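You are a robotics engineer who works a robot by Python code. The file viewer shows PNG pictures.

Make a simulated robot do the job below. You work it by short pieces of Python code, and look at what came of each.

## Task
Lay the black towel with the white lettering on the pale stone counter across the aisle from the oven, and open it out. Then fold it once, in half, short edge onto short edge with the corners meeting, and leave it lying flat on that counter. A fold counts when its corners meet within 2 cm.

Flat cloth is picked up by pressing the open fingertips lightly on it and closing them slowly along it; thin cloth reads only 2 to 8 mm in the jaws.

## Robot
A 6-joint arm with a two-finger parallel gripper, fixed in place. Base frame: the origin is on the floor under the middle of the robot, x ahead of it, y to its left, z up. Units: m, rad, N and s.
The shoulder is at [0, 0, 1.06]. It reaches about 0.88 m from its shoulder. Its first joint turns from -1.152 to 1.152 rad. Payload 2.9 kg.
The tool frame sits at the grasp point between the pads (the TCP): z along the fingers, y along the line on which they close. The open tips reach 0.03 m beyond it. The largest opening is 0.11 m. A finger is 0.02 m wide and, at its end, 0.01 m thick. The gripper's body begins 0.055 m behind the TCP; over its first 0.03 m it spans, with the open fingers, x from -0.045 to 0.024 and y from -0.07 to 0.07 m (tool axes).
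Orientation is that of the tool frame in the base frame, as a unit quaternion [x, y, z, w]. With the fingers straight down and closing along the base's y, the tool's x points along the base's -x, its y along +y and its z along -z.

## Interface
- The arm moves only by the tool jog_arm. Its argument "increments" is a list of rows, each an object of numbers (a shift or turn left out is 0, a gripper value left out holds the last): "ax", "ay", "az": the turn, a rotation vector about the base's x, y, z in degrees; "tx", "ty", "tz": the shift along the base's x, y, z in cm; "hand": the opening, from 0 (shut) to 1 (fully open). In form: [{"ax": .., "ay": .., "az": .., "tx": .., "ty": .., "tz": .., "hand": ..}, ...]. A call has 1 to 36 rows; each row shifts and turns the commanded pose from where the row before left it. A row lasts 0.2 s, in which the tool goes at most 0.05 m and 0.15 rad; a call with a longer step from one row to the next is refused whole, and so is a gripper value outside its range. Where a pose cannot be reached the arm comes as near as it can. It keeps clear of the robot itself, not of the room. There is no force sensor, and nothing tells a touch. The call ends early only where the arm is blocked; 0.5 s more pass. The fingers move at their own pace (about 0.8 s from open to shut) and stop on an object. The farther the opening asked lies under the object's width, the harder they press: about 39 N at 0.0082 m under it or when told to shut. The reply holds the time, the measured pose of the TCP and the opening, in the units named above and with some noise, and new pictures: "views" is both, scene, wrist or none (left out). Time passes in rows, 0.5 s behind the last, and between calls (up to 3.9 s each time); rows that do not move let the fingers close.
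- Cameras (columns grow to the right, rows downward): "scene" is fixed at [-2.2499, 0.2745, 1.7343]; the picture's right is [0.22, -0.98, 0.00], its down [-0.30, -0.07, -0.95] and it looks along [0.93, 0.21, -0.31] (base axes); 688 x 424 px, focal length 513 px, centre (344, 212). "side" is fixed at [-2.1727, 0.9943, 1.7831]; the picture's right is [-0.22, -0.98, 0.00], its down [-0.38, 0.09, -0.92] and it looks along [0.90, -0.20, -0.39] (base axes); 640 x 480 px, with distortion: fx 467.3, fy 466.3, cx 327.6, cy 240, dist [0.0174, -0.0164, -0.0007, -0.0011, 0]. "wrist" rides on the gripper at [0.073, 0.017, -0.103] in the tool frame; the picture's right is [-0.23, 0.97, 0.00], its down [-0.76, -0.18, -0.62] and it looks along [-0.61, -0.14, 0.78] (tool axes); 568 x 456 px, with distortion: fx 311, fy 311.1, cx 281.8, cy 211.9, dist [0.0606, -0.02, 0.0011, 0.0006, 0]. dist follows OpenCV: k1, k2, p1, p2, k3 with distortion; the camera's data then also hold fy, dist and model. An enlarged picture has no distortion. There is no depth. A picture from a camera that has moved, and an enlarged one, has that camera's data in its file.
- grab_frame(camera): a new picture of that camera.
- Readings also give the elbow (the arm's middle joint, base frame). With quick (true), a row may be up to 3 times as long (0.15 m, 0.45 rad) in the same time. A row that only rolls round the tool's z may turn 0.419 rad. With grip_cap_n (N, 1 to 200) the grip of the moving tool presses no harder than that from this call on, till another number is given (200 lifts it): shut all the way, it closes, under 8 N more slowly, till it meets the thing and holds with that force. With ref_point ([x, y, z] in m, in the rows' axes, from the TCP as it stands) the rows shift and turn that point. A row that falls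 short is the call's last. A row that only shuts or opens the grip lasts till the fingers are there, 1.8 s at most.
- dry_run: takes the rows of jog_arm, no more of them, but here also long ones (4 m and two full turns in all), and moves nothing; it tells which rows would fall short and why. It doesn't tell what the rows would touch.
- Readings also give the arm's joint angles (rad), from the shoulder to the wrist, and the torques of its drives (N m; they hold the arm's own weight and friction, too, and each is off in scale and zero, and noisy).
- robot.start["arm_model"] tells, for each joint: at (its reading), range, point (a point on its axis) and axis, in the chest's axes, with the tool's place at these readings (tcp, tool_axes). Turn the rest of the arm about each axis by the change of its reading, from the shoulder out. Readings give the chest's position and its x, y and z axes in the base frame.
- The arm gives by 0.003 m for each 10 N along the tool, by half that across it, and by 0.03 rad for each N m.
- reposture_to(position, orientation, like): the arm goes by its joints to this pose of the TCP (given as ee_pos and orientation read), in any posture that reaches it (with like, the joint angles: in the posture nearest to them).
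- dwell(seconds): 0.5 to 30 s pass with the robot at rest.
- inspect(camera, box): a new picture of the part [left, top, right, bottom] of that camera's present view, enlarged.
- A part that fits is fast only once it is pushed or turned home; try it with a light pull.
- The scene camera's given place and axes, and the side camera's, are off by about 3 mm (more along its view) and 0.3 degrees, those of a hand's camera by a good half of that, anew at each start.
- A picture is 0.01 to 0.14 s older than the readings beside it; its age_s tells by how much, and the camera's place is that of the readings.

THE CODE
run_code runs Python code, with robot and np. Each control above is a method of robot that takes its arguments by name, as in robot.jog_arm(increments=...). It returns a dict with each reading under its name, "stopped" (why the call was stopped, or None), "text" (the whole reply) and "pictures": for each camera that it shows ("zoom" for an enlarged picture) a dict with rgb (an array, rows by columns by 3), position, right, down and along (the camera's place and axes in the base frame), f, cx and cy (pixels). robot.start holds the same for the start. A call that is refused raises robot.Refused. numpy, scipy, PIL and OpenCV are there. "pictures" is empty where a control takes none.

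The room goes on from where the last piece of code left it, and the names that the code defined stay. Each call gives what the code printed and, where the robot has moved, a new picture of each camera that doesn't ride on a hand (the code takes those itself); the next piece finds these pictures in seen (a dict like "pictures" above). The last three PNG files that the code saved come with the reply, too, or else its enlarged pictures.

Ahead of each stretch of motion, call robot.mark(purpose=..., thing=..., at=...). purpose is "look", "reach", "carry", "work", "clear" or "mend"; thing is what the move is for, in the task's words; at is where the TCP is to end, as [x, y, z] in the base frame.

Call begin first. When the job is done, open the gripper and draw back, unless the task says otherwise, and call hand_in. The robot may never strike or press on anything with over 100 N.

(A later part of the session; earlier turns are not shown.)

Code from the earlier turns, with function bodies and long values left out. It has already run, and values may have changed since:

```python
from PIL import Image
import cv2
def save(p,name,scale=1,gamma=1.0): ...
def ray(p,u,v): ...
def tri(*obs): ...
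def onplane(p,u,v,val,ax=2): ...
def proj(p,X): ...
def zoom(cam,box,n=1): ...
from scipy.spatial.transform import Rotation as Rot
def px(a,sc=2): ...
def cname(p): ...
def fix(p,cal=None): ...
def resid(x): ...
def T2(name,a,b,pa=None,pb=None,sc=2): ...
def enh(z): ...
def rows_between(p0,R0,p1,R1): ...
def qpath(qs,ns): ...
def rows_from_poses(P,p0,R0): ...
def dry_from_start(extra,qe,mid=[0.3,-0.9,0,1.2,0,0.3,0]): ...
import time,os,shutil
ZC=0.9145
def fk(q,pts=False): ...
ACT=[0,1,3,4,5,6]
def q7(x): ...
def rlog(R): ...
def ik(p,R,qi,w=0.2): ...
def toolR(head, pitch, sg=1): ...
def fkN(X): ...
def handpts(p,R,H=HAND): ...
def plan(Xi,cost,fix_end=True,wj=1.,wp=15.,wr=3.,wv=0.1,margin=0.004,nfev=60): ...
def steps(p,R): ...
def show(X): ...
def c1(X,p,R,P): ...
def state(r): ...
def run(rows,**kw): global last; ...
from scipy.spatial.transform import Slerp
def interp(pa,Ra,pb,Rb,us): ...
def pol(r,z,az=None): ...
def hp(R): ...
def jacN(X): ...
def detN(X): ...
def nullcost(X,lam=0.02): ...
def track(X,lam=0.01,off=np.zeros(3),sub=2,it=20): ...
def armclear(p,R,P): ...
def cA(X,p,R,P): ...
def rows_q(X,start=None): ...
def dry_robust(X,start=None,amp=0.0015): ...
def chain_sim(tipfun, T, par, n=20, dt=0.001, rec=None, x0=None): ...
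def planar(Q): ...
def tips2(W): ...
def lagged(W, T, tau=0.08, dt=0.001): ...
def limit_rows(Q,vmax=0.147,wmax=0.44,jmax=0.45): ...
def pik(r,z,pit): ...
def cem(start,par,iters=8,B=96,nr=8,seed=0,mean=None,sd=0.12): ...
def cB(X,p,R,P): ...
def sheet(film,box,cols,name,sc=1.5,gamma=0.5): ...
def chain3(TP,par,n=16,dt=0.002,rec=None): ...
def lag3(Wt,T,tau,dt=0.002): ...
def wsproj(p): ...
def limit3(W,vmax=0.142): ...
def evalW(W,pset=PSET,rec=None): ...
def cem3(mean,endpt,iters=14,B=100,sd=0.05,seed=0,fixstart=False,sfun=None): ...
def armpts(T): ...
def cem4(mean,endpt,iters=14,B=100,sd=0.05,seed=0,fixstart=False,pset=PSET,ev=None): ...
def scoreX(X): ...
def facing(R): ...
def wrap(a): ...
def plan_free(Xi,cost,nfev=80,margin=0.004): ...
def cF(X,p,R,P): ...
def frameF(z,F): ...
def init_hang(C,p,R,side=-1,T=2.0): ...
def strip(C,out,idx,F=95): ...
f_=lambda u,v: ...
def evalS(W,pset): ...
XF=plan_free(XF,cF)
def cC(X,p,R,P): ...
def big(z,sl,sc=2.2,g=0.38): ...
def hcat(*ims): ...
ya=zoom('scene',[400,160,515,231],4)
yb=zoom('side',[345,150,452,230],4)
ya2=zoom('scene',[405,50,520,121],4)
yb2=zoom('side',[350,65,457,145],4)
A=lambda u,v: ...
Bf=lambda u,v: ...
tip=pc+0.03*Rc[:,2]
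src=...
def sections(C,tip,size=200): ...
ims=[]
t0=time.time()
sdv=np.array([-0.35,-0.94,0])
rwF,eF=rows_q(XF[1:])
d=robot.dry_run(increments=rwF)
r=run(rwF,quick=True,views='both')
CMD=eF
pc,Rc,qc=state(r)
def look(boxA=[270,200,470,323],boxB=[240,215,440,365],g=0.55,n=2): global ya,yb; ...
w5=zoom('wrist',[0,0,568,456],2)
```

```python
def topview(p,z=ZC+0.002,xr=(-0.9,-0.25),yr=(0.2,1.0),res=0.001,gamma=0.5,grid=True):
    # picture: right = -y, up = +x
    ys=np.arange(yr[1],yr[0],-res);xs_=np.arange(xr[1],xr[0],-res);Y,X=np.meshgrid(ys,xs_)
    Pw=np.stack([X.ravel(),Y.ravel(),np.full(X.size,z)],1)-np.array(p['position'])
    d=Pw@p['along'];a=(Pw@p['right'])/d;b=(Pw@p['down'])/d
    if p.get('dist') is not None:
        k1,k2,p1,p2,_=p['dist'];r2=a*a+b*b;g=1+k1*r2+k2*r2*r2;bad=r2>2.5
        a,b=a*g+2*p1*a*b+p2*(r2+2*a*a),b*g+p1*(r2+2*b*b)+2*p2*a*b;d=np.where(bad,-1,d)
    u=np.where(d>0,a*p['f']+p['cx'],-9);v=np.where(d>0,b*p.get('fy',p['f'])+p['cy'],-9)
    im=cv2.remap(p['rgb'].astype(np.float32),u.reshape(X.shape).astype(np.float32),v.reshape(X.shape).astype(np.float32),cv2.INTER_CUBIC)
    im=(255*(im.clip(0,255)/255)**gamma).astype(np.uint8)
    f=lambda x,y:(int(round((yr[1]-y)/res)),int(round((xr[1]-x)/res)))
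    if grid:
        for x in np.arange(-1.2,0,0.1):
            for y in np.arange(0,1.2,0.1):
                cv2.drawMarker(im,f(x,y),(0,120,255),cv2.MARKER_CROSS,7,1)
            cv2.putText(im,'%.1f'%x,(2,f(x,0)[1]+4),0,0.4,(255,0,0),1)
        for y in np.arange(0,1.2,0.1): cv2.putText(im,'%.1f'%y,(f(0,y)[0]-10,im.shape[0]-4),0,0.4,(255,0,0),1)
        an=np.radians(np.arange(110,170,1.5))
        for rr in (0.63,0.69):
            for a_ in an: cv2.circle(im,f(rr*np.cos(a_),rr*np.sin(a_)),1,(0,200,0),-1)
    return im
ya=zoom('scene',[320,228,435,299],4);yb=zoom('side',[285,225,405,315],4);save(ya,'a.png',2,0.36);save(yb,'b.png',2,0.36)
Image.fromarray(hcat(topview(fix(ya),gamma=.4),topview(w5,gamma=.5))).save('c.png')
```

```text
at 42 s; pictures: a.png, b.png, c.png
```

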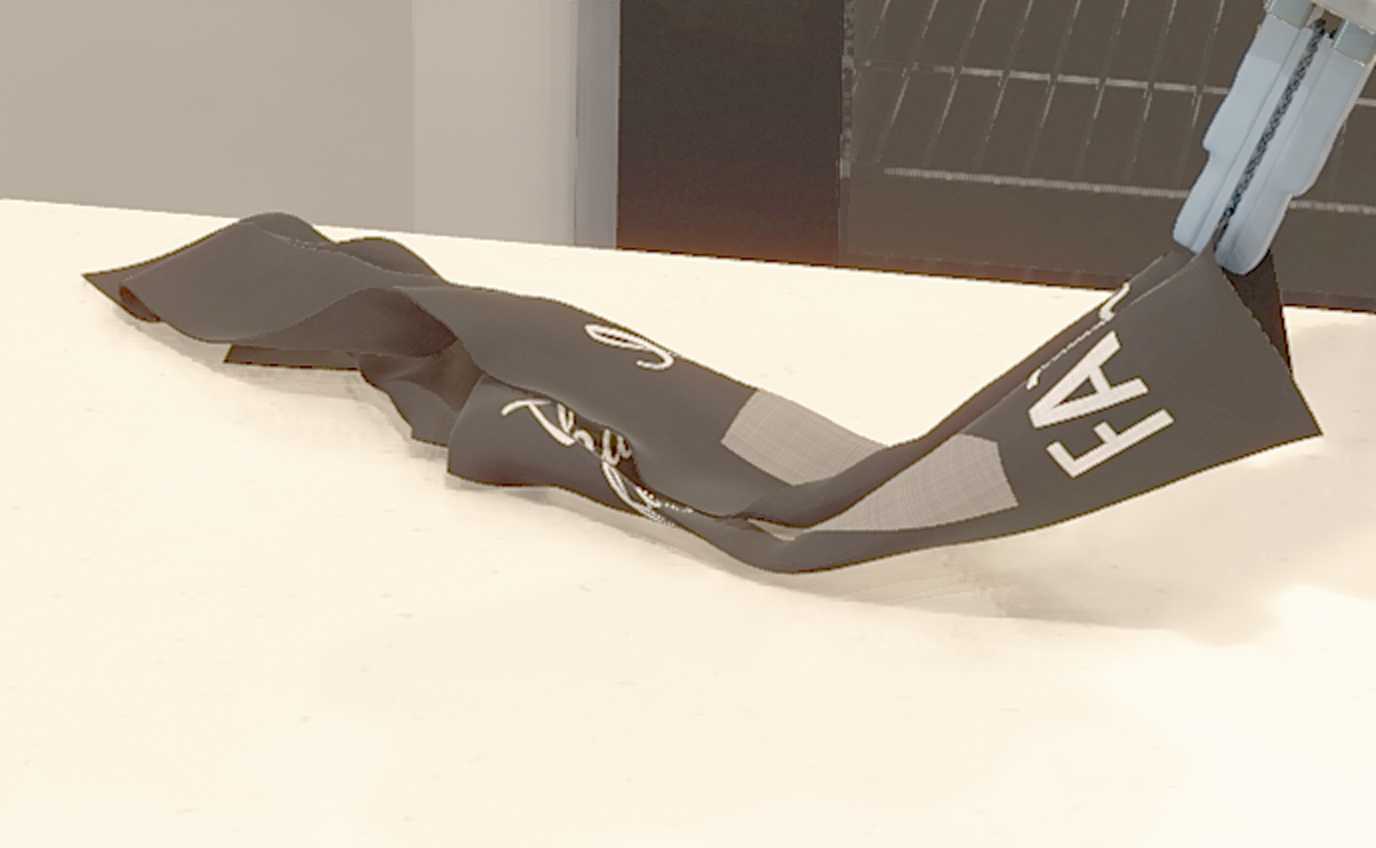

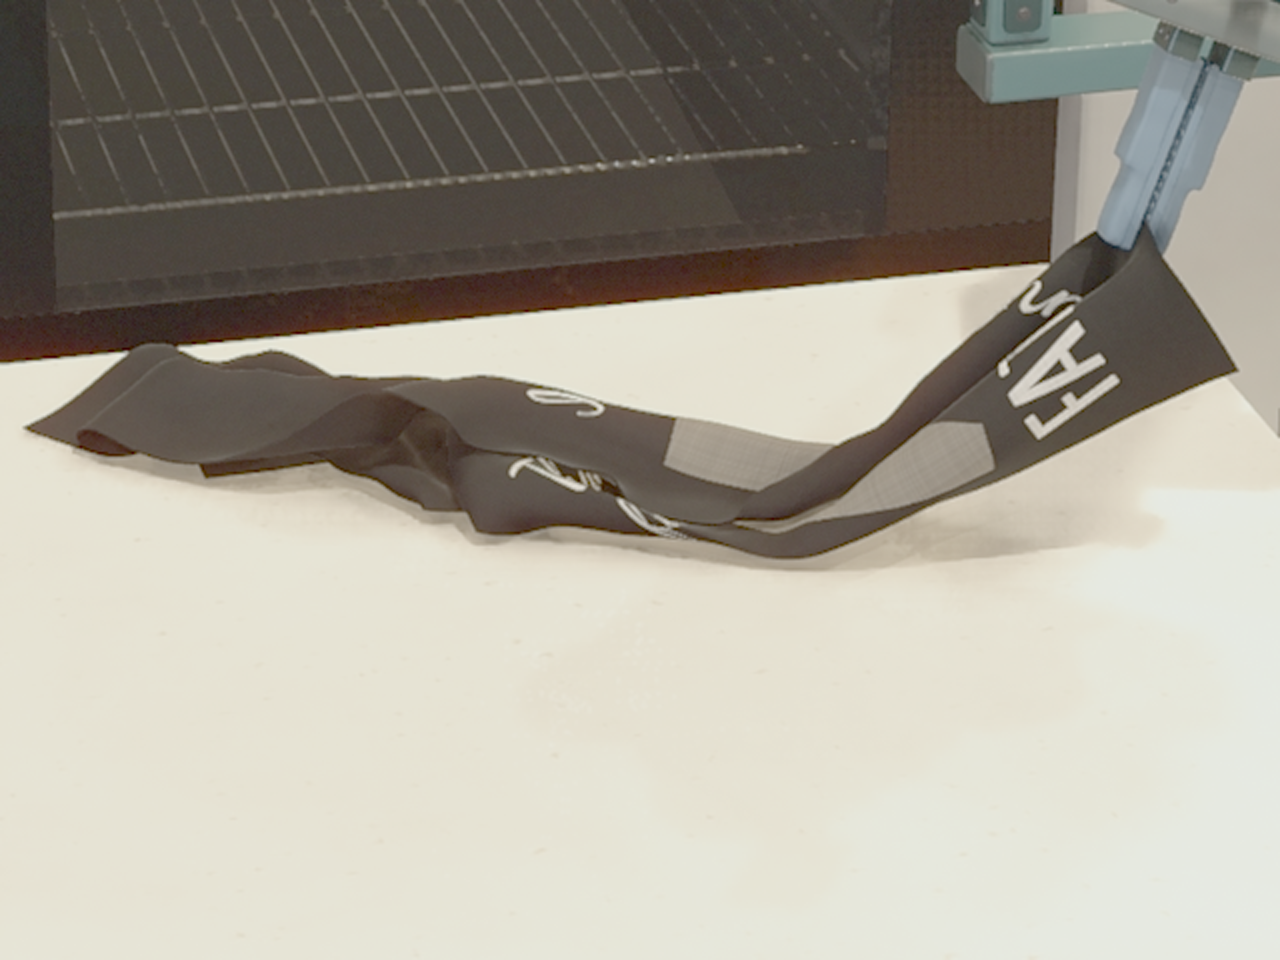

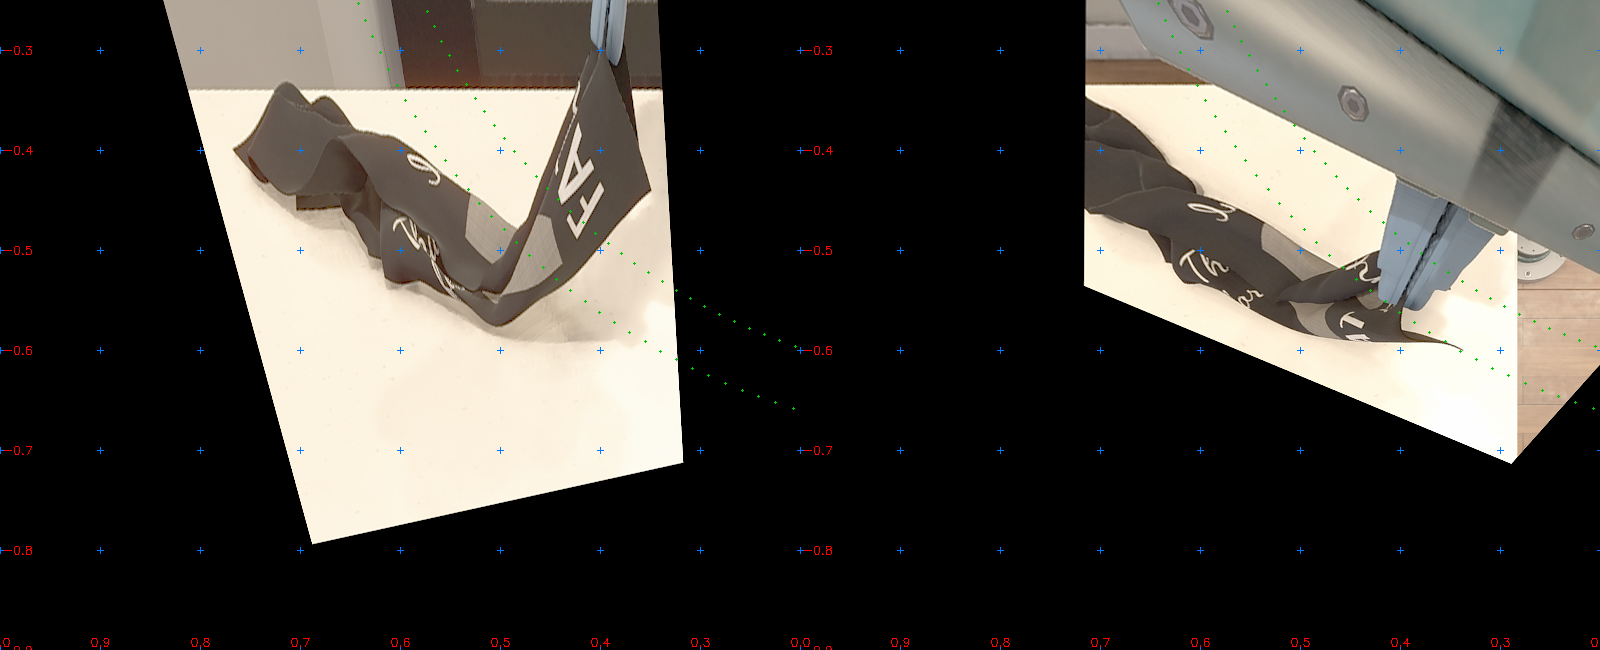

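```python
def plan_tips(x0,TT,FF,Xi=None,vmax=0.047,wmax=0.143,detmin=3.0,q4min=0.33,pitchmax=27,wt=40,nfev=60,extra=None,wF=0.03):
    TT=np.array(TT);n=len(TT);x0=np.array(x0)
    if Xi is None: Xi=np.tile(x0,(n,1))
    def c(X,p,R,P):
        X=np.vstack([x0,X]);p,R,P=fkN(X);tips=(p+0.03*R[:,:,2])[1:];dp,dr=steps(p,R);h,t=hp(R);dX=np.diff(X,axis=0);d=detN(X[1:])
        o=[(np.reshape(wt,(-1,1))*(tips-TT)).ravel(),wF*wrap(facing(R)[1:]-FF),200*np.maximum(dp-vmax,0),40*np.maximum(dr-wmax,0),(0.5*0.14/vmax)*dX.ravel()*0.5,(0.14/vmax)*np.diff(X,2,0).ravel(),
           0.5*np.maximum(detmin-d,0),0.03*np.maximum(t-pitchmax,0),10*np.maximum(q4min-X[1:,2],0),10*np.maximum(X[1:,0]-1.095,0),10*np.maximum(np.abs(X[1:,3])-1.35,0),10*np.maximum(-1.452-X[1:,1],0),10*np.maximum(-1.96-X[1:,4],0)]
        if extra: o.append(extra(X,p,R,P))
        return np.concatenate(o)
    X=plan_free(Xi,c,nfev=nfev);p,R,_=fkN(X);print('tip err',np.round(np.linalg.norm(p+0.03*R[:,:,2]-TT,axis=1).max(),4),'det',np.round(detN(X),1));return X
def smoothpath(way,n,ease=(True,True)):
    way=np.array(way,float);s_=np.r_[0,np.cumsum(np.linalg.norm(np.diff(way[:,:3],axis=0),axis=1))]
    from scipy.interpolate import PchipInterpolator
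    v=np.ones(n)
    if ease[0]: v[:2]=[.4,.8]
    if ease[1]: v[-2:]=[.8,.4]
    return PchipInterpolator(s_,way)(np.cumsum(v)/v.sum()*s_[-1])
tip=pc+0.03*Rc[:,2];print(tip,facing(Rc[None]))
Wp=smoothpath([[*tip,80],[-0.55,0.47,1.17,72],[-0.47,0.60,1.36,64],[-0.385,0.695,1.50,58]],17)
xq=qc[ACT]
Xi=np.array(qpath([xq,[1.08,-1.2,0.4,0.1,-0.4,-0.5]],[17]))
XL=plan_tips(xq,Wp[:,:3],Wp[:,3],Xi,detmin=np.linspace(1.5,6,17),q4min=0.3);show(np.vstack([xq,XL]))
CMD=[pc.copy(),Rc.copy()] if False else CMD
rwL,eL=rows_q(XL);print(robot.dry_run(increments=rwL)['text'])
```

```text
[-0.5831  0.3769  1.0352] [79.5688]
tip err 0.0029 det [7.1 6.6 6.1 5.6 5.2 4.9 4.6 4.5 4.4 4.5 4.8 5.1 5.6 6.3 6.6 6.9 7. ]
 0 [ 0.57 -1.41  0.31  1.08 -1.86  0.63] [-0.579  0.365  1.063] hd 108 pitch -66 xtilt 11 step 0.000 0.000 maxx -0.506
 1 [ 0.59 -1.39  0.3   1.02 -1.83  0.57] [-0.576  0.375  1.076] hd 113 pitch -67 xtilt 13 step 0.016 0.038 maxx -0.500
 2 [ 0.62 -1.35  0.3   0.96 -1.79  0.51] [-0.57   0.393  1.101] hd 119 pitch -65 xtilt 16 step 0.031 0.059 maxx -0.486
 3 [ 0.67 -1.32  0.31  0.91 -1.74  0.45] [-0.56   0.414  1.131] hd 125 pitch -63 xtilt 20 step 0.039 0.076 maxx -0.469
 4 [ 0.71 -1.28  0.31  0.85 -1.69  0.4 ] [-0.55   0.435  1.162] hd 129 pitch -60 xtilt 25 step 0.038 0.080 maxx -0.450
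 5 [ 0.75 -1.25  0.32  0.79 -1.64  0.34] [-0.539  0.456  1.192] hd 132 pitch -56 xtilt 29 step 0.038 0.083 maxx -0.432
 6 [ 0.79 -1.22  0.33  0.74 -1.58  0.28] [-0.528  0.476  1.222] hd 134 pitch -51 xtilt 34 step 0.038 0.084 maxx -0.413
 7 [ 0.83 -1.19  0.33  0.68 -1.52  0.22] [-0.515  0.496  1.251] hd 135 pitch -47 xtilt 39 step 0.038 0.086 maxx -0.395
 8 [ 0.87 -1.17  0.34  0.62 -1.45  0.17] [-0.501  0.516  1.279] hd 136 pitch -42 xtilt 44 step 0.038 0.089 maxx -0.376
 9 [ 0.91 -1.15  0.34  0.57 -1.38  0.11] [-0.487  0.535  1.308] hd 135 pitch -37 xtilt 48 step 0.037 0.093 maxx -0.357
10 [ 0.94 -1.13  0.34  0.51 -1.3   0.05] [-0.472  0.554  1.335] hd 135 pitch -31 xtilt 53 step 0.037 0.098 maxx -0.338
11 [ 0.98 -1.11  0.34  0.45 -1.21 -0.01] [-0.456  0.573  1.363] hd 134 pitch -25 xtilt 58 step 0.036 0.104 maxx -0.321
12 [ 1.01 -1.11  0.34  0.39 -1.11 -0.07] [-0.441  0.592  1.389] hd 132 pitch -19 xtilt 62 step 0.036 0.113 maxx -0.304
13 [ 1.04 -1.1   0.34  0.33 -0.99 -0.13] [-0.425  0.612  1.415] hd 131 pitch -12 xtilt 66 step 0.036 0.125 maxx -0.287
14 [ 1.06 -1.1   0.34  0.26 -0.85 -0.2 ] [-0.408  0.63   1.441] hd 129 pitch -4 xtilt 68 step 0.036 0.141 maxx -0.271
15 [ 1.09 -1.11  0.32  0.2  -0.71 -0.26] [-0.39   0.647  1.464] hd 127 pitch 4 xtilt 67 step 0.034 0.143 maxx -0.256
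16 [ 1.1  -1.12  0.31  0.14 -0.55 -0.32] [-0.375  0.661  1.481] hd 124 pitch 12 xtilt 64 step 0.026 0.143 maxx -0.244
17 [ 1.1  -1.14  0.3   0.09 -0.4  -0.38] [-0.369  0.67   1.49 ] hd 122 pitch 19 xtilt 59 step 0.014 0.132 maxx -0.242
every row is in reach
at 42 s; pictures: scene, side
```

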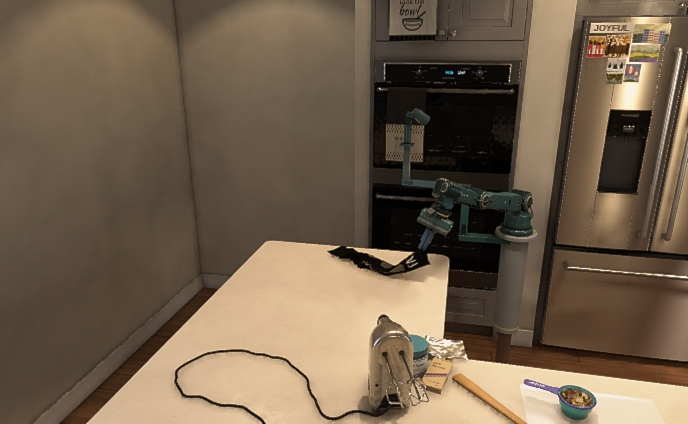

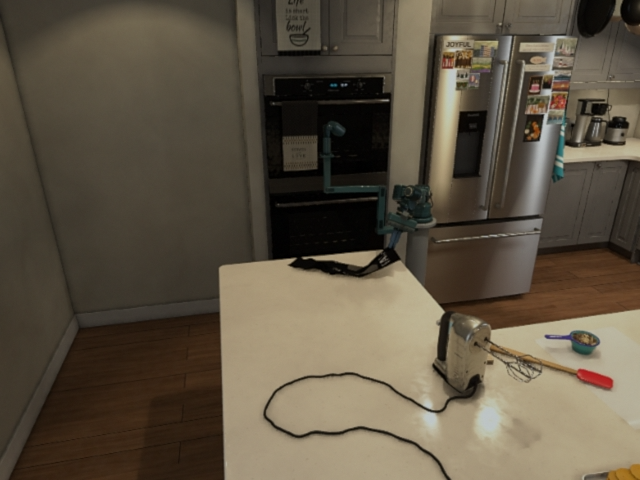

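```python
r=robot.dwell(seconds=0.5);print(r['text']);pc,Rc,qc=state(r);print(pc-CMD[0],np.degrees(rlog(Rc@CMD[1].T)),fk(qc)[0]-pc,ik(CMD[0],CMD[1],qc))
```

```text
t: 43.0
ee_pos: [-0.5797, 0.3654, 1.0627]
orientation: [0.088, 0.975, 0.187, -0.081]
opening: 0.0017
joint angles: [0.567, -1.414, 0.0, 0.312, 1.075, -1.862, 0.63]
joint torques: [0.23, 17.71, 0.16, 5.6, -0.22, -0.07, 0.04]
elbow: [-0.3006, 0.1933, 1.1454]
chest position: [-0.0004, 0.0, 1.0611]
chest axes: [[1.0, 0.0, 0.0], [0.0, 1.0, 0.0], [0.0, 0.0, 1.0]]
[ 0.0015 -0.0033 -0.0021] [-0.1114 -0.1334 -0.0545] [0.0009 0.0001 0.0002] (array([ 0.5623, -1.4561,  0.    ,  0.4058,  0.9394, -1.8909,  0.4889]), np.float64(4.3876159876326475e-09), np.float64(1.2934126604613586e-08))
at 43 s; pictures: scene, side
```

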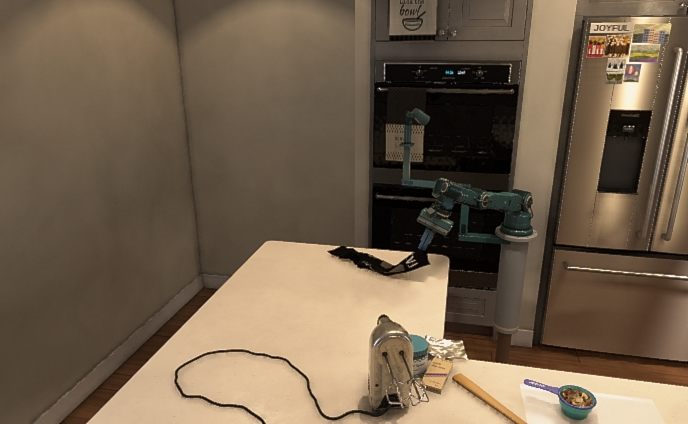

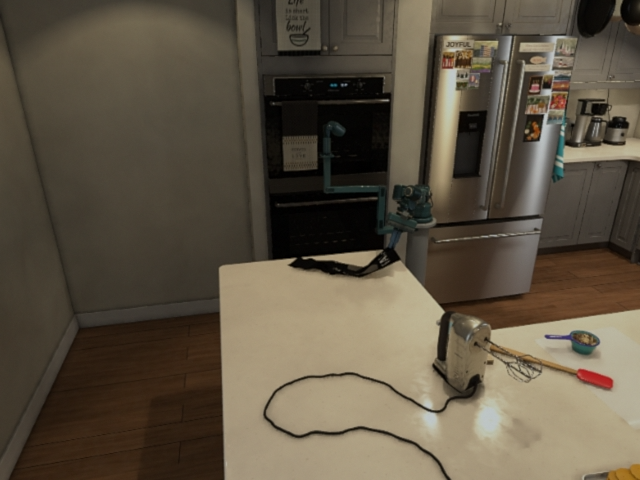

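```python
def dry_q(X,start,extra=[]):
    p,R,_=fkN(np.array(X));return robot.dry_run(increments=rows_from_poses(list(zip(p,R))+extra,*start))['text']
xq=qc[ACT]
for nm,st in (('cmd',CMD),('meas',[pc,Rc])):
    for q5 in (0.0,1.0):
        qe_=np.array([0.6,-1.455,0.046,q5,-1.72 if q5==0 else -1.65,-0.35+q5*0.9]);pe,Re=fk(q7(qe_))
        for dz in (0,-0.005,-0.01,-0.02):
            print(nm,q5,np.round(pe+0.03*Re[:,2]+[0,0,dz],4),dry_q(qpath([xq,qe_],[10]),st,[(pe+[0,0,dz],Re)])[:170])
```

```text
cmd 0.0 [-0.5593  0.3827  0.922 ] every row is in reach
cmd 0.0 [-0.5593  0.3827  0.917 ] every row is in reach
cmd 0.0 [-0.5593  0.3827  0.912 ] would fall short: row 11 (row 11: joint 2, 3 at its end (1 is at the shoulder); short by 0.005 m and 0.0 rad; no clear posture reaches the last pose from here)
cmd 0.0 [-0.5593  0.3827  0.902 ] would fall short: row 11 (row 11: joint 2, 3 at its end (1 is at the shoulder); short by 0.015 m and 0.0 rad; no clear posture reaches the last pose from here)
cmd 1.0 [-0.577   0.3515  0.9197] every row is in reach
cmd 1.0 [-0.577   0.3515  0.9147] every row is in reach
cmd 1.0 [-0.577   0.3515  0.9097] would fall short: row 11 (row 11: joint 2, 3 at its end (1 is at the shoulder); short by 0.007 m and 0.0 rad; no clear posture reaches the last pose from here)
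cmd 1.0 [-0.577   0.3515  0.8997] would fall short: row 11 (row 11: joint 2, 3 at its end (1 is at the shoulder); short by 0.017 m and 0.0 rad; no clear posture reaches the last pose from here)
meas 0.0 [-0.5593  0.3827  0.922 ] every row is in reach
meas 0.0 [-0.5593  0.3827  0.917 ] every row is in reach
meas 0.0 [-0.5593  0.3827  0.912 ] would fall short: row 11 (row 11: joint 2, 3 at its end (1 is at the shoulder); short by 0.01 m and 0.0 rad; no clear posture reaches the last pose from here)
meas 0.0 [-0.5593  0.3827  0.902 ] would fall short: row 11 (row 11: joint 2, 3 at its end (1 is at the shoulder); short by 0.02 m and 0.0 rad; no clear posture reaches the last pose from here)
meas 1.0 [-0.577   0.3515  0.9197] every row is in reach
meas 1.0 [-0.577   0.3515  0.9147] every row is in reach
meas 1.0 [-0.577   0.3515  0.9097] would fall short: row 11 (row 11: joint 2, 3 at its end (1 is at the shoulder); short by 0.007 m and 0.0 rad; no clear posture reaches the last pose from here)
meas 1.0 [-0.577   0.3515  0.8997] would fall short: row 11 (row 11: joint 2, 3 at its end (1 is at the shoulder); short by 0.017 m and 0.0 rad; no clear posture reaches the last pose from here)
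at 43 s; pictures: scene, side
```

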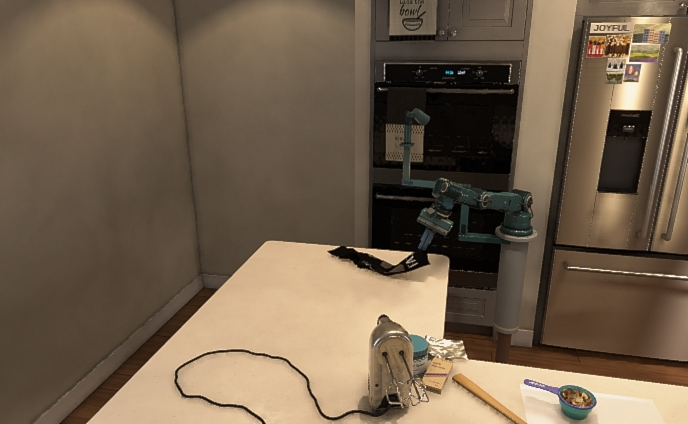

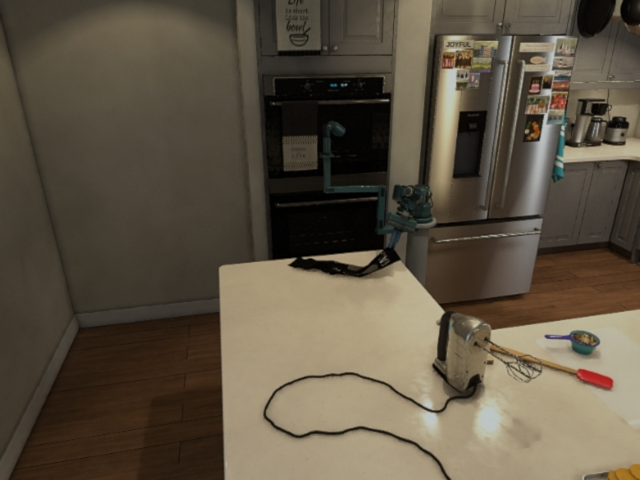

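```python
robot.mark(purpose='mend',thing='black towel: lift it to shake out the bunched lay',at=[float(v) for v in eL[0]])
r=run(rwL,views='none');CMD=eL
for i in range(8): robot.grab_frame(camera='side')
pc,Rc,qc=state(r);print(pc-CMD[0],np.degrees(rlog(Rc@CMD[1].T)),qc[ACT]-XL[-1])
ya=zoom('scene',[290,90,410,270],3);yb=zoom('side',[270,105,380,285],3)
Image.fromarray(hcat(big(ya,slice(200,490),2.5),big(yb,slice(170,470),2.25))).save('b.png')
w5=zoom('wrist',[0,0,568,456],2);save(w5,'w.png',1.5,0.5)
```

```text
t: 46.8
ee_pos: [-0.3676, 0.6697, 1.4908]
orientation: [-0.165, -0.558, -0.538, 0.61]
opening: 0.0017
joint angles: [1.098, -1.117, 0.0, 0.246, 0.089, -0.368, -0.377]
joint torques: [0.59, 17.0, 0.18, 6.13, -0.14, 0.95, 0.05]
elbow: [-0.1448, 0.28, 1.2493]
joints allow a turn about the tool's z of: [3.316, -2.618]
chest position: [-0.0004, 0.0, 1.0611]
chest axes: [[1.0, 0.0, 0.0], [0.0, 1.0, 0.0], [0.0, 0.0, 1.0]]
[ 0.0015 -0.      0.0011] [0.0417 0.1834 0.0169] [ 0.0028  0.0255 -0.0534  0.0013  0.0307 -0.0008]
at 50 s; pictures: scene, side, b.png, w.png
```

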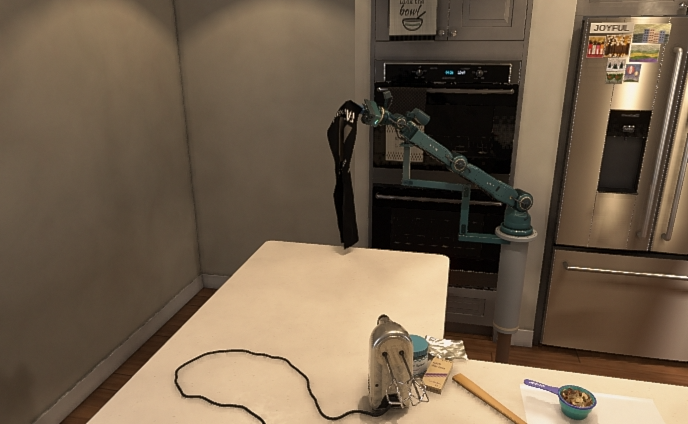

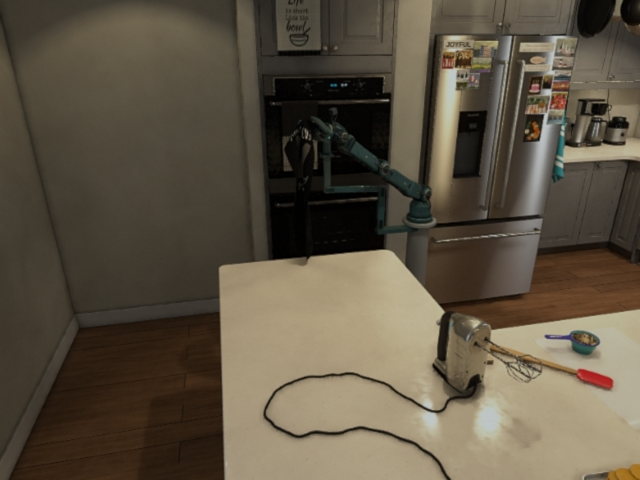

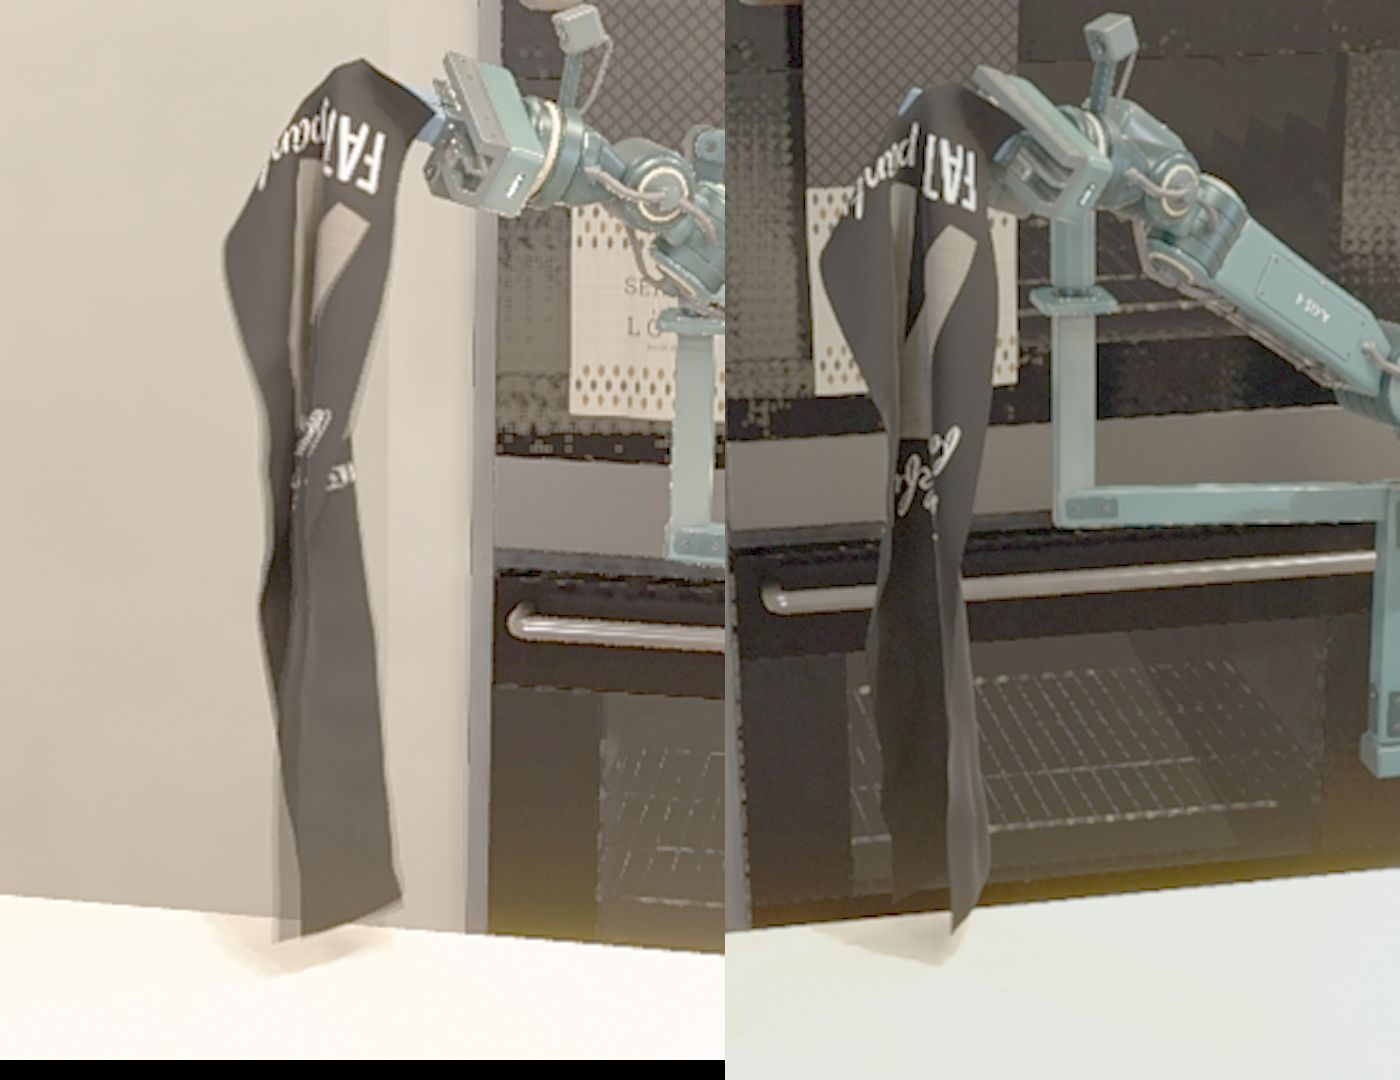

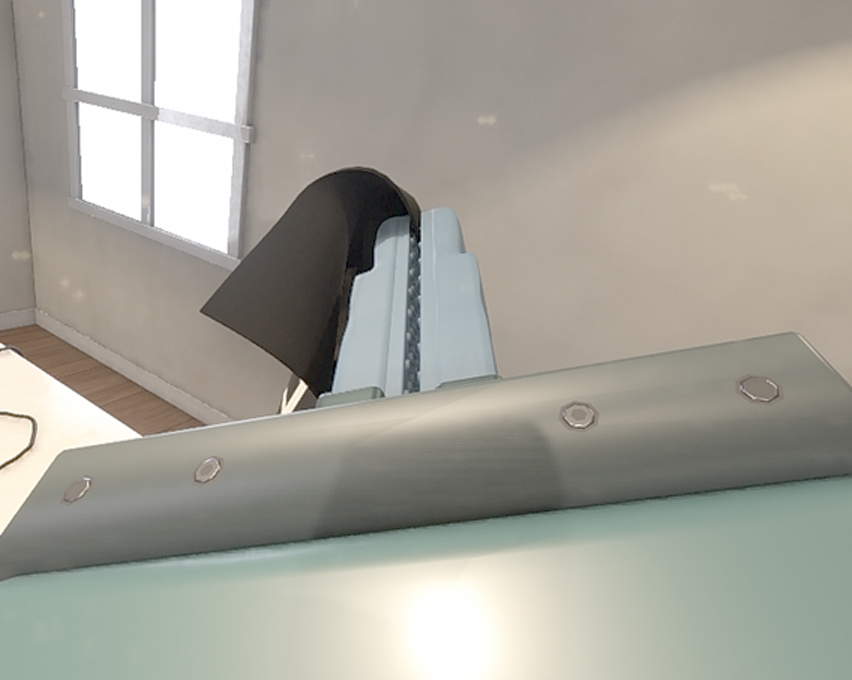

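```python
def plan_pose_path(x0,x1,n,extra=None,detmin=3.0,vmax=0.047,wmax=0.143,nfev=60,Xi=None,wn=0.):
    def c(X,p,R,P):
        dp,dr=steps(p,R);d=detN(X[1:-1])
        o=[200*np.maximum(dp-vmax,0),80*np.maximum(dr-wmax,0),4*dp,1.5*dr,0.5*np.diff(X,1,0).ravel(),0.5*np.maximum(detmin-d,0),10*np.maximum(X[:,0]-1.1,0),5*np.maximum(np.abs(X[:,3])-1.4,0)]
        if extra: o.append(extra(X,p,R,P))
        return np.concatenate(o)
    if Xi is None:
        u=np.linspace(0,1,n+1)[:,None];u=3*u**2-2*u**3;Xi=np.array(x0)+(np.array(x1)-x0)*u
    return plan(Xi,c,nfev=nfev)
for tipS,hd,pt in [((-0.60,0.22,1.50),105,15),((-0.60,0.22,1.50),95,15),((-0.62,0.22,1.50),105,20),((-0.64,0.22,1.49),110,20),((-0.58,0.22,1.50),100,5)]:
    R_=toolR(hd,pt,1);q,e1,e2=ik(np.array(tipS)-0.03*R_[:,2],R_,np.array([0.0,-1.2,0,0.6,-1.1,-0.6,-2.5]));print(tipS,hd,pt,np.round(q[ACT],2),round(e1,4),round(e2,3),detN(q[ACT]))
```

```text
(-0.6, 0.22, 1.5) 105 15 [-0.09 -1.04  0.2  -1.22  0.08 -2.29] 0.008 0.049 [-0.0007]
(-0.6, 0.22, 1.5) 95 15 [-0.09 -1.08  0.22 -1.26  0.18 -2.33] 0.0231 0.144 [0.0042]
(-0.62, 0.22, 1.5) 105 20 [-0.07 -1.09  0.21 -1.15  0.14 -2.27] 0.0098 0.058 [0.0001]
(-0.64, 0.22, 1.49) 110 20 [-0.06 -1.1   0.2  -1.09  0.1  -2.22] 0.0069 0.04 [0.0005]
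(-0.58, 0.22, 1.5) 100 5 [-0.11 -0.99  0.19 -1.34  0.01 -2.34] 0.0203 0.129 [0.0001]
at 50 s; pictures: none, as the robot has not moved
```

```python
R_=toolR(115,12,1);q,e1,e2=ik(np.array([-0.58,0.225,1.485])-0.03*R_[:,2],R_,np.array([0.0,-1.2,0,0.6,-1.1,-0.6,-2.5]));print(np.round(q[ACT],2),e1,e2,detN(q[ACT]))
x1=q[ACT];x0=XL[-1]
def ex(X,p,R,P):
    tips=p+0.03*R[:,:,2];h,t=hp(R)
    return np.r_[60*np.maximum(np.interp(tips[:,1],[0.23,0.33],[1.48,1.503])-tips[:,2],0),0.05*np.maximum(t-22,0),10*np.maximum(0.3-X[:,2],0)]
XM=plan_pose_path(x0,x1,16,ex);show(XM);print(np.round(detN(XM),1))
rwM,eM=rows_q(XM[1:]);d=robot.dry_run(increments=rwM);print(d['text']);assert 'every row' in d['text'] and e1<1e-3
robot.mark(purpose='mend',thing='black towel: take it to the counter edge to draw it flat',at=[float(v) for v in eM[0]])
r=run(rwM,views='none');CMD=eM
for i in range(14): robot.grab_frame(camera='side')
pc,Rc,qc=state(r);print(pc-CMD[0],np.degrees(rlog(Rc@CMD[1].T)),qc[ACT]-XM[-1])
ya=zoom('scene',[410,95,530,290],1);yb=zoom('side',[375,105,485,295],1)
Image.fromarray(hcat(big(ya,slice(200,490),2.5),big(yb,slice(170,470),2.25))).save('b.png')
```

```text
[-0.08 -1.25  0.82 -1.22 -0.23 -2.63] 2.5609586588262874e-09 1.9127152268322914e-08 [28.966]
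 0 [ 1.1  -1.14  0.3   0.09 -0.4  -0.38] [-0.369  0.67   1.49 ] hd 122 pitch 19 xtilt 59 step 0.000 0.000 maxx -0.242
 1 [ 1.07 -1.15  0.34  0.04 -0.44 -0.44] [-0.378  0.661  1.493] hd 121 pitch 18 xtilt 58 step 0.013 0.039 maxx -0.250
 2 [ 1.02 -1.17  0.4  -0.03 -0.49 -0.54] [-0.392  0.646  1.498] hd 120 pitch 18 xtilt 56 step 0.021 0.062 maxx -0.264
 3 [ 0.95 -1.18  0.46 -0.13 -0.54 -0.68] [-0.409  0.625  1.503] hd 119 pitch 17 xtilt 53 step 0.028 0.073 maxx -0.281
 4 [ 0.88 -1.2   0.53 -0.24 -0.59 -0.85] [-0.428  0.598  1.507] hd 118 pitch 17 xtilt 49 step 0.033 0.079 maxx -0.301
 5 [ 0.79 -1.21  0.59 -0.36 -0.62 -1.04] [-0.448  0.568  1.51 ] hd 117 pitch 17 xtilt 45 step 0.036 0.081 maxx -0.321
 6 [ 0.7  -1.22  0.65 -0.49 -0.64 -1.24] [-0.467  0.534  1.511] hd 116 pitch 16 xtilt 41 step 0.039 0.083 maxx -0.342
 7 [ 0.61 -1.23  0.7  -0.62 -0.63 -1.44] [-0.485  0.497  1.512] hd 116 pitch 16 xtilt 37 step 0.041 0.084 maxx -0.361
 8 [ 0.51 -1.23  0.74 -0.73 -0.61 -1.63] [-0.502  0.458  1.51 ] hd 116 pitch 15 xtilt 33 step 0.042 0.085 maxx -0.380
 9 [ 0.42 -1.24  0.77 -0.84 -0.57 -1.82] [-0.517  0.418  1.508] hd 115 pitch 15 xtilt 28 step 0.043 0.086 maxx -0.398
10 [ 0.32 -1.24  0.79 -0.94 -0.52 -1.99] [-0.53   0.378  1.505] hd 115 pitch 14 xtilt 24 step 0.043 0.086 maxx -0.414
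11 [ 0.23 -1.24  0.81 -1.02 -0.46 -2.15] [-0.541  0.338  1.5  ] hd 115 pitch 14 xtilt 19 step 0.042 0.087 maxx -0.429
12 [ 0.15 -1.25  0.82 -1.08 -0.4  -2.29] [-0.55   0.3    1.495] hd 115 pitch 13 xtilt 14 step 0.039 0.085 maxx -0.442
13 [ 0.07 -1.25  0.83 -1.13 -0.35 -2.41] [-0.557  0.265  1.49 ] hd 115 pitch 13 xtilt 10 step 0.036 0.082 maxx -0.454
14 [ 0.   -1.25  0.83 -1.18 -0.29 -2.51] [-0.563  0.235  1.485] hd 115 pitch 13 xtilt 6 step 0.031 0.075 maxx -0.463
15 [-0.05 -1.25  0.82 -1.2  -0.25 -2.58] [-0.566  0.212  1.481] hd 115 pitch 12 xtilt 2 step 0.024 0.062 maxx -0.471
16 [-0.08 -1.25  0.82 -1.22 -0.23 -2.63] [-0.568  0.198  1.479] hd 115 pitch 12 xtilt 0 step 0.014 0.039 maxx -0.475
[ 7.   8.8 11.4 14.1 16.4 18.6 20.6 22.4 24.2 25.7 27.1 28.1 28.8 29.1 29.2 29.1 29. ]
every row is in reach
t: 54.1
ee_pos: [-0.5679, 0.1978, 1.4792]
orientation: [-0.137, 0.614, 0.759, -0.168]
opening: 0.0017
joint angles: [-0.077, -1.253, 0.0, 0.819, -1.22, -0.227, -2.63]
joint torques: [0.39, 15.27, 0.19, 3.2, 1.43, 0.38, -0.04]
elbow: [-0.3401, -0.0263, 1.2009]
joints allow a turn about the tool's z of: [5.585, -0.349]
chest position: [-0.0004, 0.0, 1.0611]
chest axes: [[1.0, 0.0, 0.0], [0.0, 1.0, 0.0], [0.0, 0.0, 1.0]]
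[-0.0003 -0.0006  0.0004] [ 0.0729 -0.0711  0.0388] [-0.0009  0.0013  0.0011  0.0008 -0.0006 -0.0033]
at 59 s; pictures: scene, side, b.png
```

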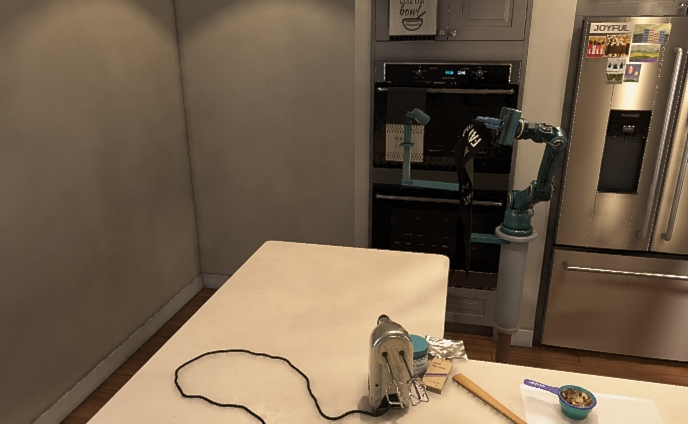

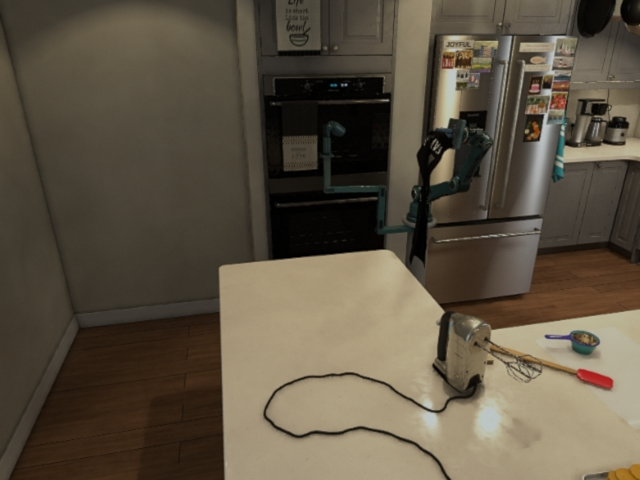

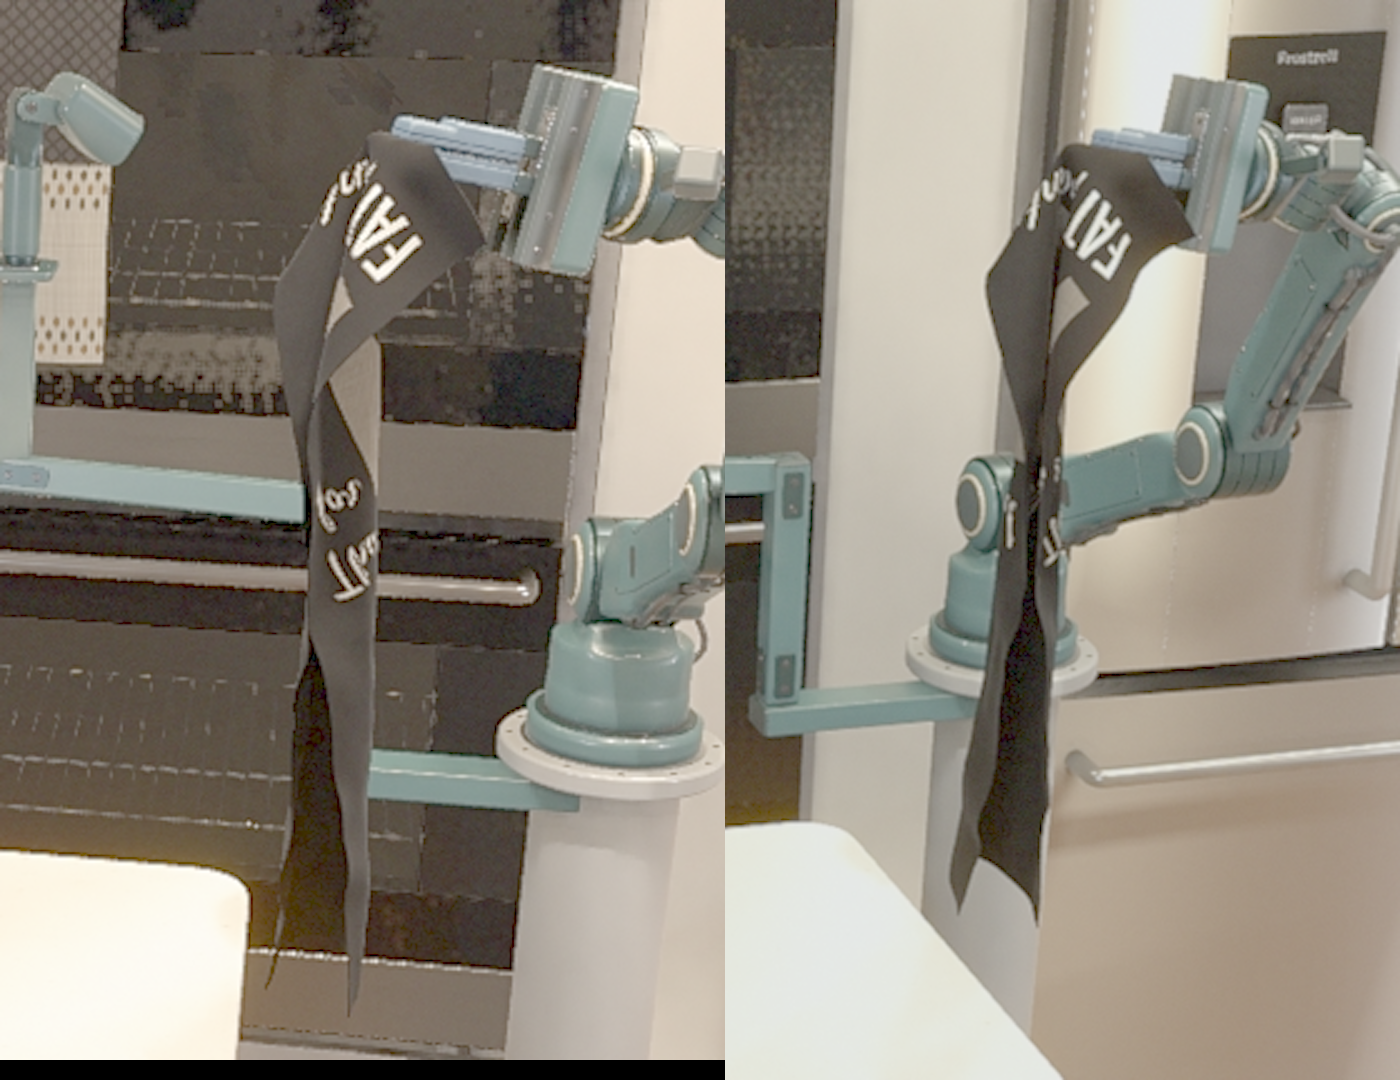

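```python
A=lambda u,v:((u+.5)/2.5-.5+200,(v+.5)/2.5-.5);Bf=lambda u,v:((u-725+.5)/2.25-.5+170,(v+.5)/2.25-.5)
tip=pc+0.03*Rc[:,2];print('tip',tip)
for nm,a,b in [('corner L',(268,988),(960,913)),('corner R',(349,1016),(1036,925)),('top FAT corner',(484,246),(1195,236))]:
    X,e=tri((fix(ya),*A(*a)),(fix(yb),*Bf(*b)));print(nm,X-tip,np.round(e,4))
print('spine',[onplane(fix(yb),*Bf(985,857),tip[2]-d)-tip for d in (0.55,0.56,0.57)])
def init_hang2(C,p,R,F,k0=6,T=2.5):
    Fr=np.radians(F);f=np.array([np.cos(Fr),np.sin(Fr),0]);w=np.array([-np.sin(Fr),np.cos(Fr),0]);tip=p+0.03*R[:,2]
    u,v=C.uv.T;k=k0*np.interp(v,[0,0.1,0.6],[0.01,1,1])
    C.X=tip+np.outer(np.sin(k*u)/k,w)+np.outer((1-np.cos(k*u))/k,f)+np.outer(-(v-0.014),[0,0,1]);C.V[:]=0
    R0_=toolR(F,-89.9,1);C.X[C.pin]=tip-0.03*R0_[:,2]+C.local(C.pin)@R0_.T
    Rs=[R0_]*3+list(Slerp([0,1],Rot.from_matrix([R0_,R]))(np.linspace(0,1,5)).as_matrix())
    C.run([tip-0.03*r_[:,2] for r_ in Rs],Rs,extra=T-1.4,c=5,floor=False)
ims=[];t0=time.time();sdv=np.array([-0.43,-0.90,0]);MODELS=[]
for cb,sh,comp in [(0.012,0.3,0.003),(0.015,0.3,0.003),(0.018,0.3,0.003),(0.015,0.3,0.015),(0.015,0.02,0.02),(0.018,0.02,0.02)]:
    C=Cloth(nx=11,ny=31,cb=cb,shear=sh,comp=comp,L=0.583);C.pin=C.pin[[0,3]]
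    init_hang2(C,pc,toolR(150,12,1),150);tp_=pc+0.03*toolR(150,12,1)[:,2];MODELS.append(C)
    print(cb,sh,comp,round(time.time()-t0),np.round(C.X[[0,10,-11,-6,-1]]-tp_,3).tolist())
    ims.append(np.vstack([C.draw(C.X,sdv,(0,0,1),tp_-[0,0,.28],900,(200,560)),sections(C,tp_)]))
Image.fromarray(np.hstack(ims)).save('a.png')
```

```text
tip [-0.5803  0.2244  1.4855]
corner L [ 0.039   0.0392 -0.5615] [0.0017 0.0017]
corner R [ 0.0206 -0.0132 -0.5678] [0.0013 0.0013]
top FAT corner [-0.0422 -0.0499 -0.0512] [0.001 0.001]
spine [array([ 0.1073, -0.0082, -0.55  ]), array([ 0.1274, -0.0173, -0.56  ]), array([ 0.1475, -0.0265, -0.57  ])]
0.012 0.3 0.003 8 [[0.013, -0.008, -0.09], [0.013, -0.012, -0.088], [-0.004, 0.019, -0.58], [0.059, -0.034, -0.564], [-0.018, -0.006, -0.58]]
0.015 0.3 0.003 15 [[0.027, -0.0, -0.086], [0.014, -0.023, -0.086], [0.001, 0.027, -0.58], [0.056, -0.032, -0.565], [-0.023, -0.015, -0.58]]
0.018 0.3 0.003 20 [[0.033, 0.013, -0.084], [0.005, -0.035, -0.084], [0.009, 0.039, -0.58], [0.054, -0.031, -0.565], [-0.029, -0.027, -0.58]]
0.015 0.3 0.015 26 [[0.028, 0.015, -0.081], [0.001, -0.032, -0.081], [0.002, 0.028, -0.575], [0.055, -0.032, -0.564], [-0.024, -0.016, -0.575]]
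0.015 0.02 0.02 32 [[0.028, -0.014, -0.083], [0.027, -0.017, -0.083], [0.006, 0.025, -0.582], [0.062, -0.036, -0.565], [-0.019, -0.018, -0.582]]
0.018 0.02 0.02 37 [[0.027, -0.005, -0.085], [0.017, -0.021, -0.085], [0.014, 0.035, -0.581], [0.06, -0.035, -0.565], [-0.024, -0.029, -0.581]]
at 59 s; pictures: a.png
```

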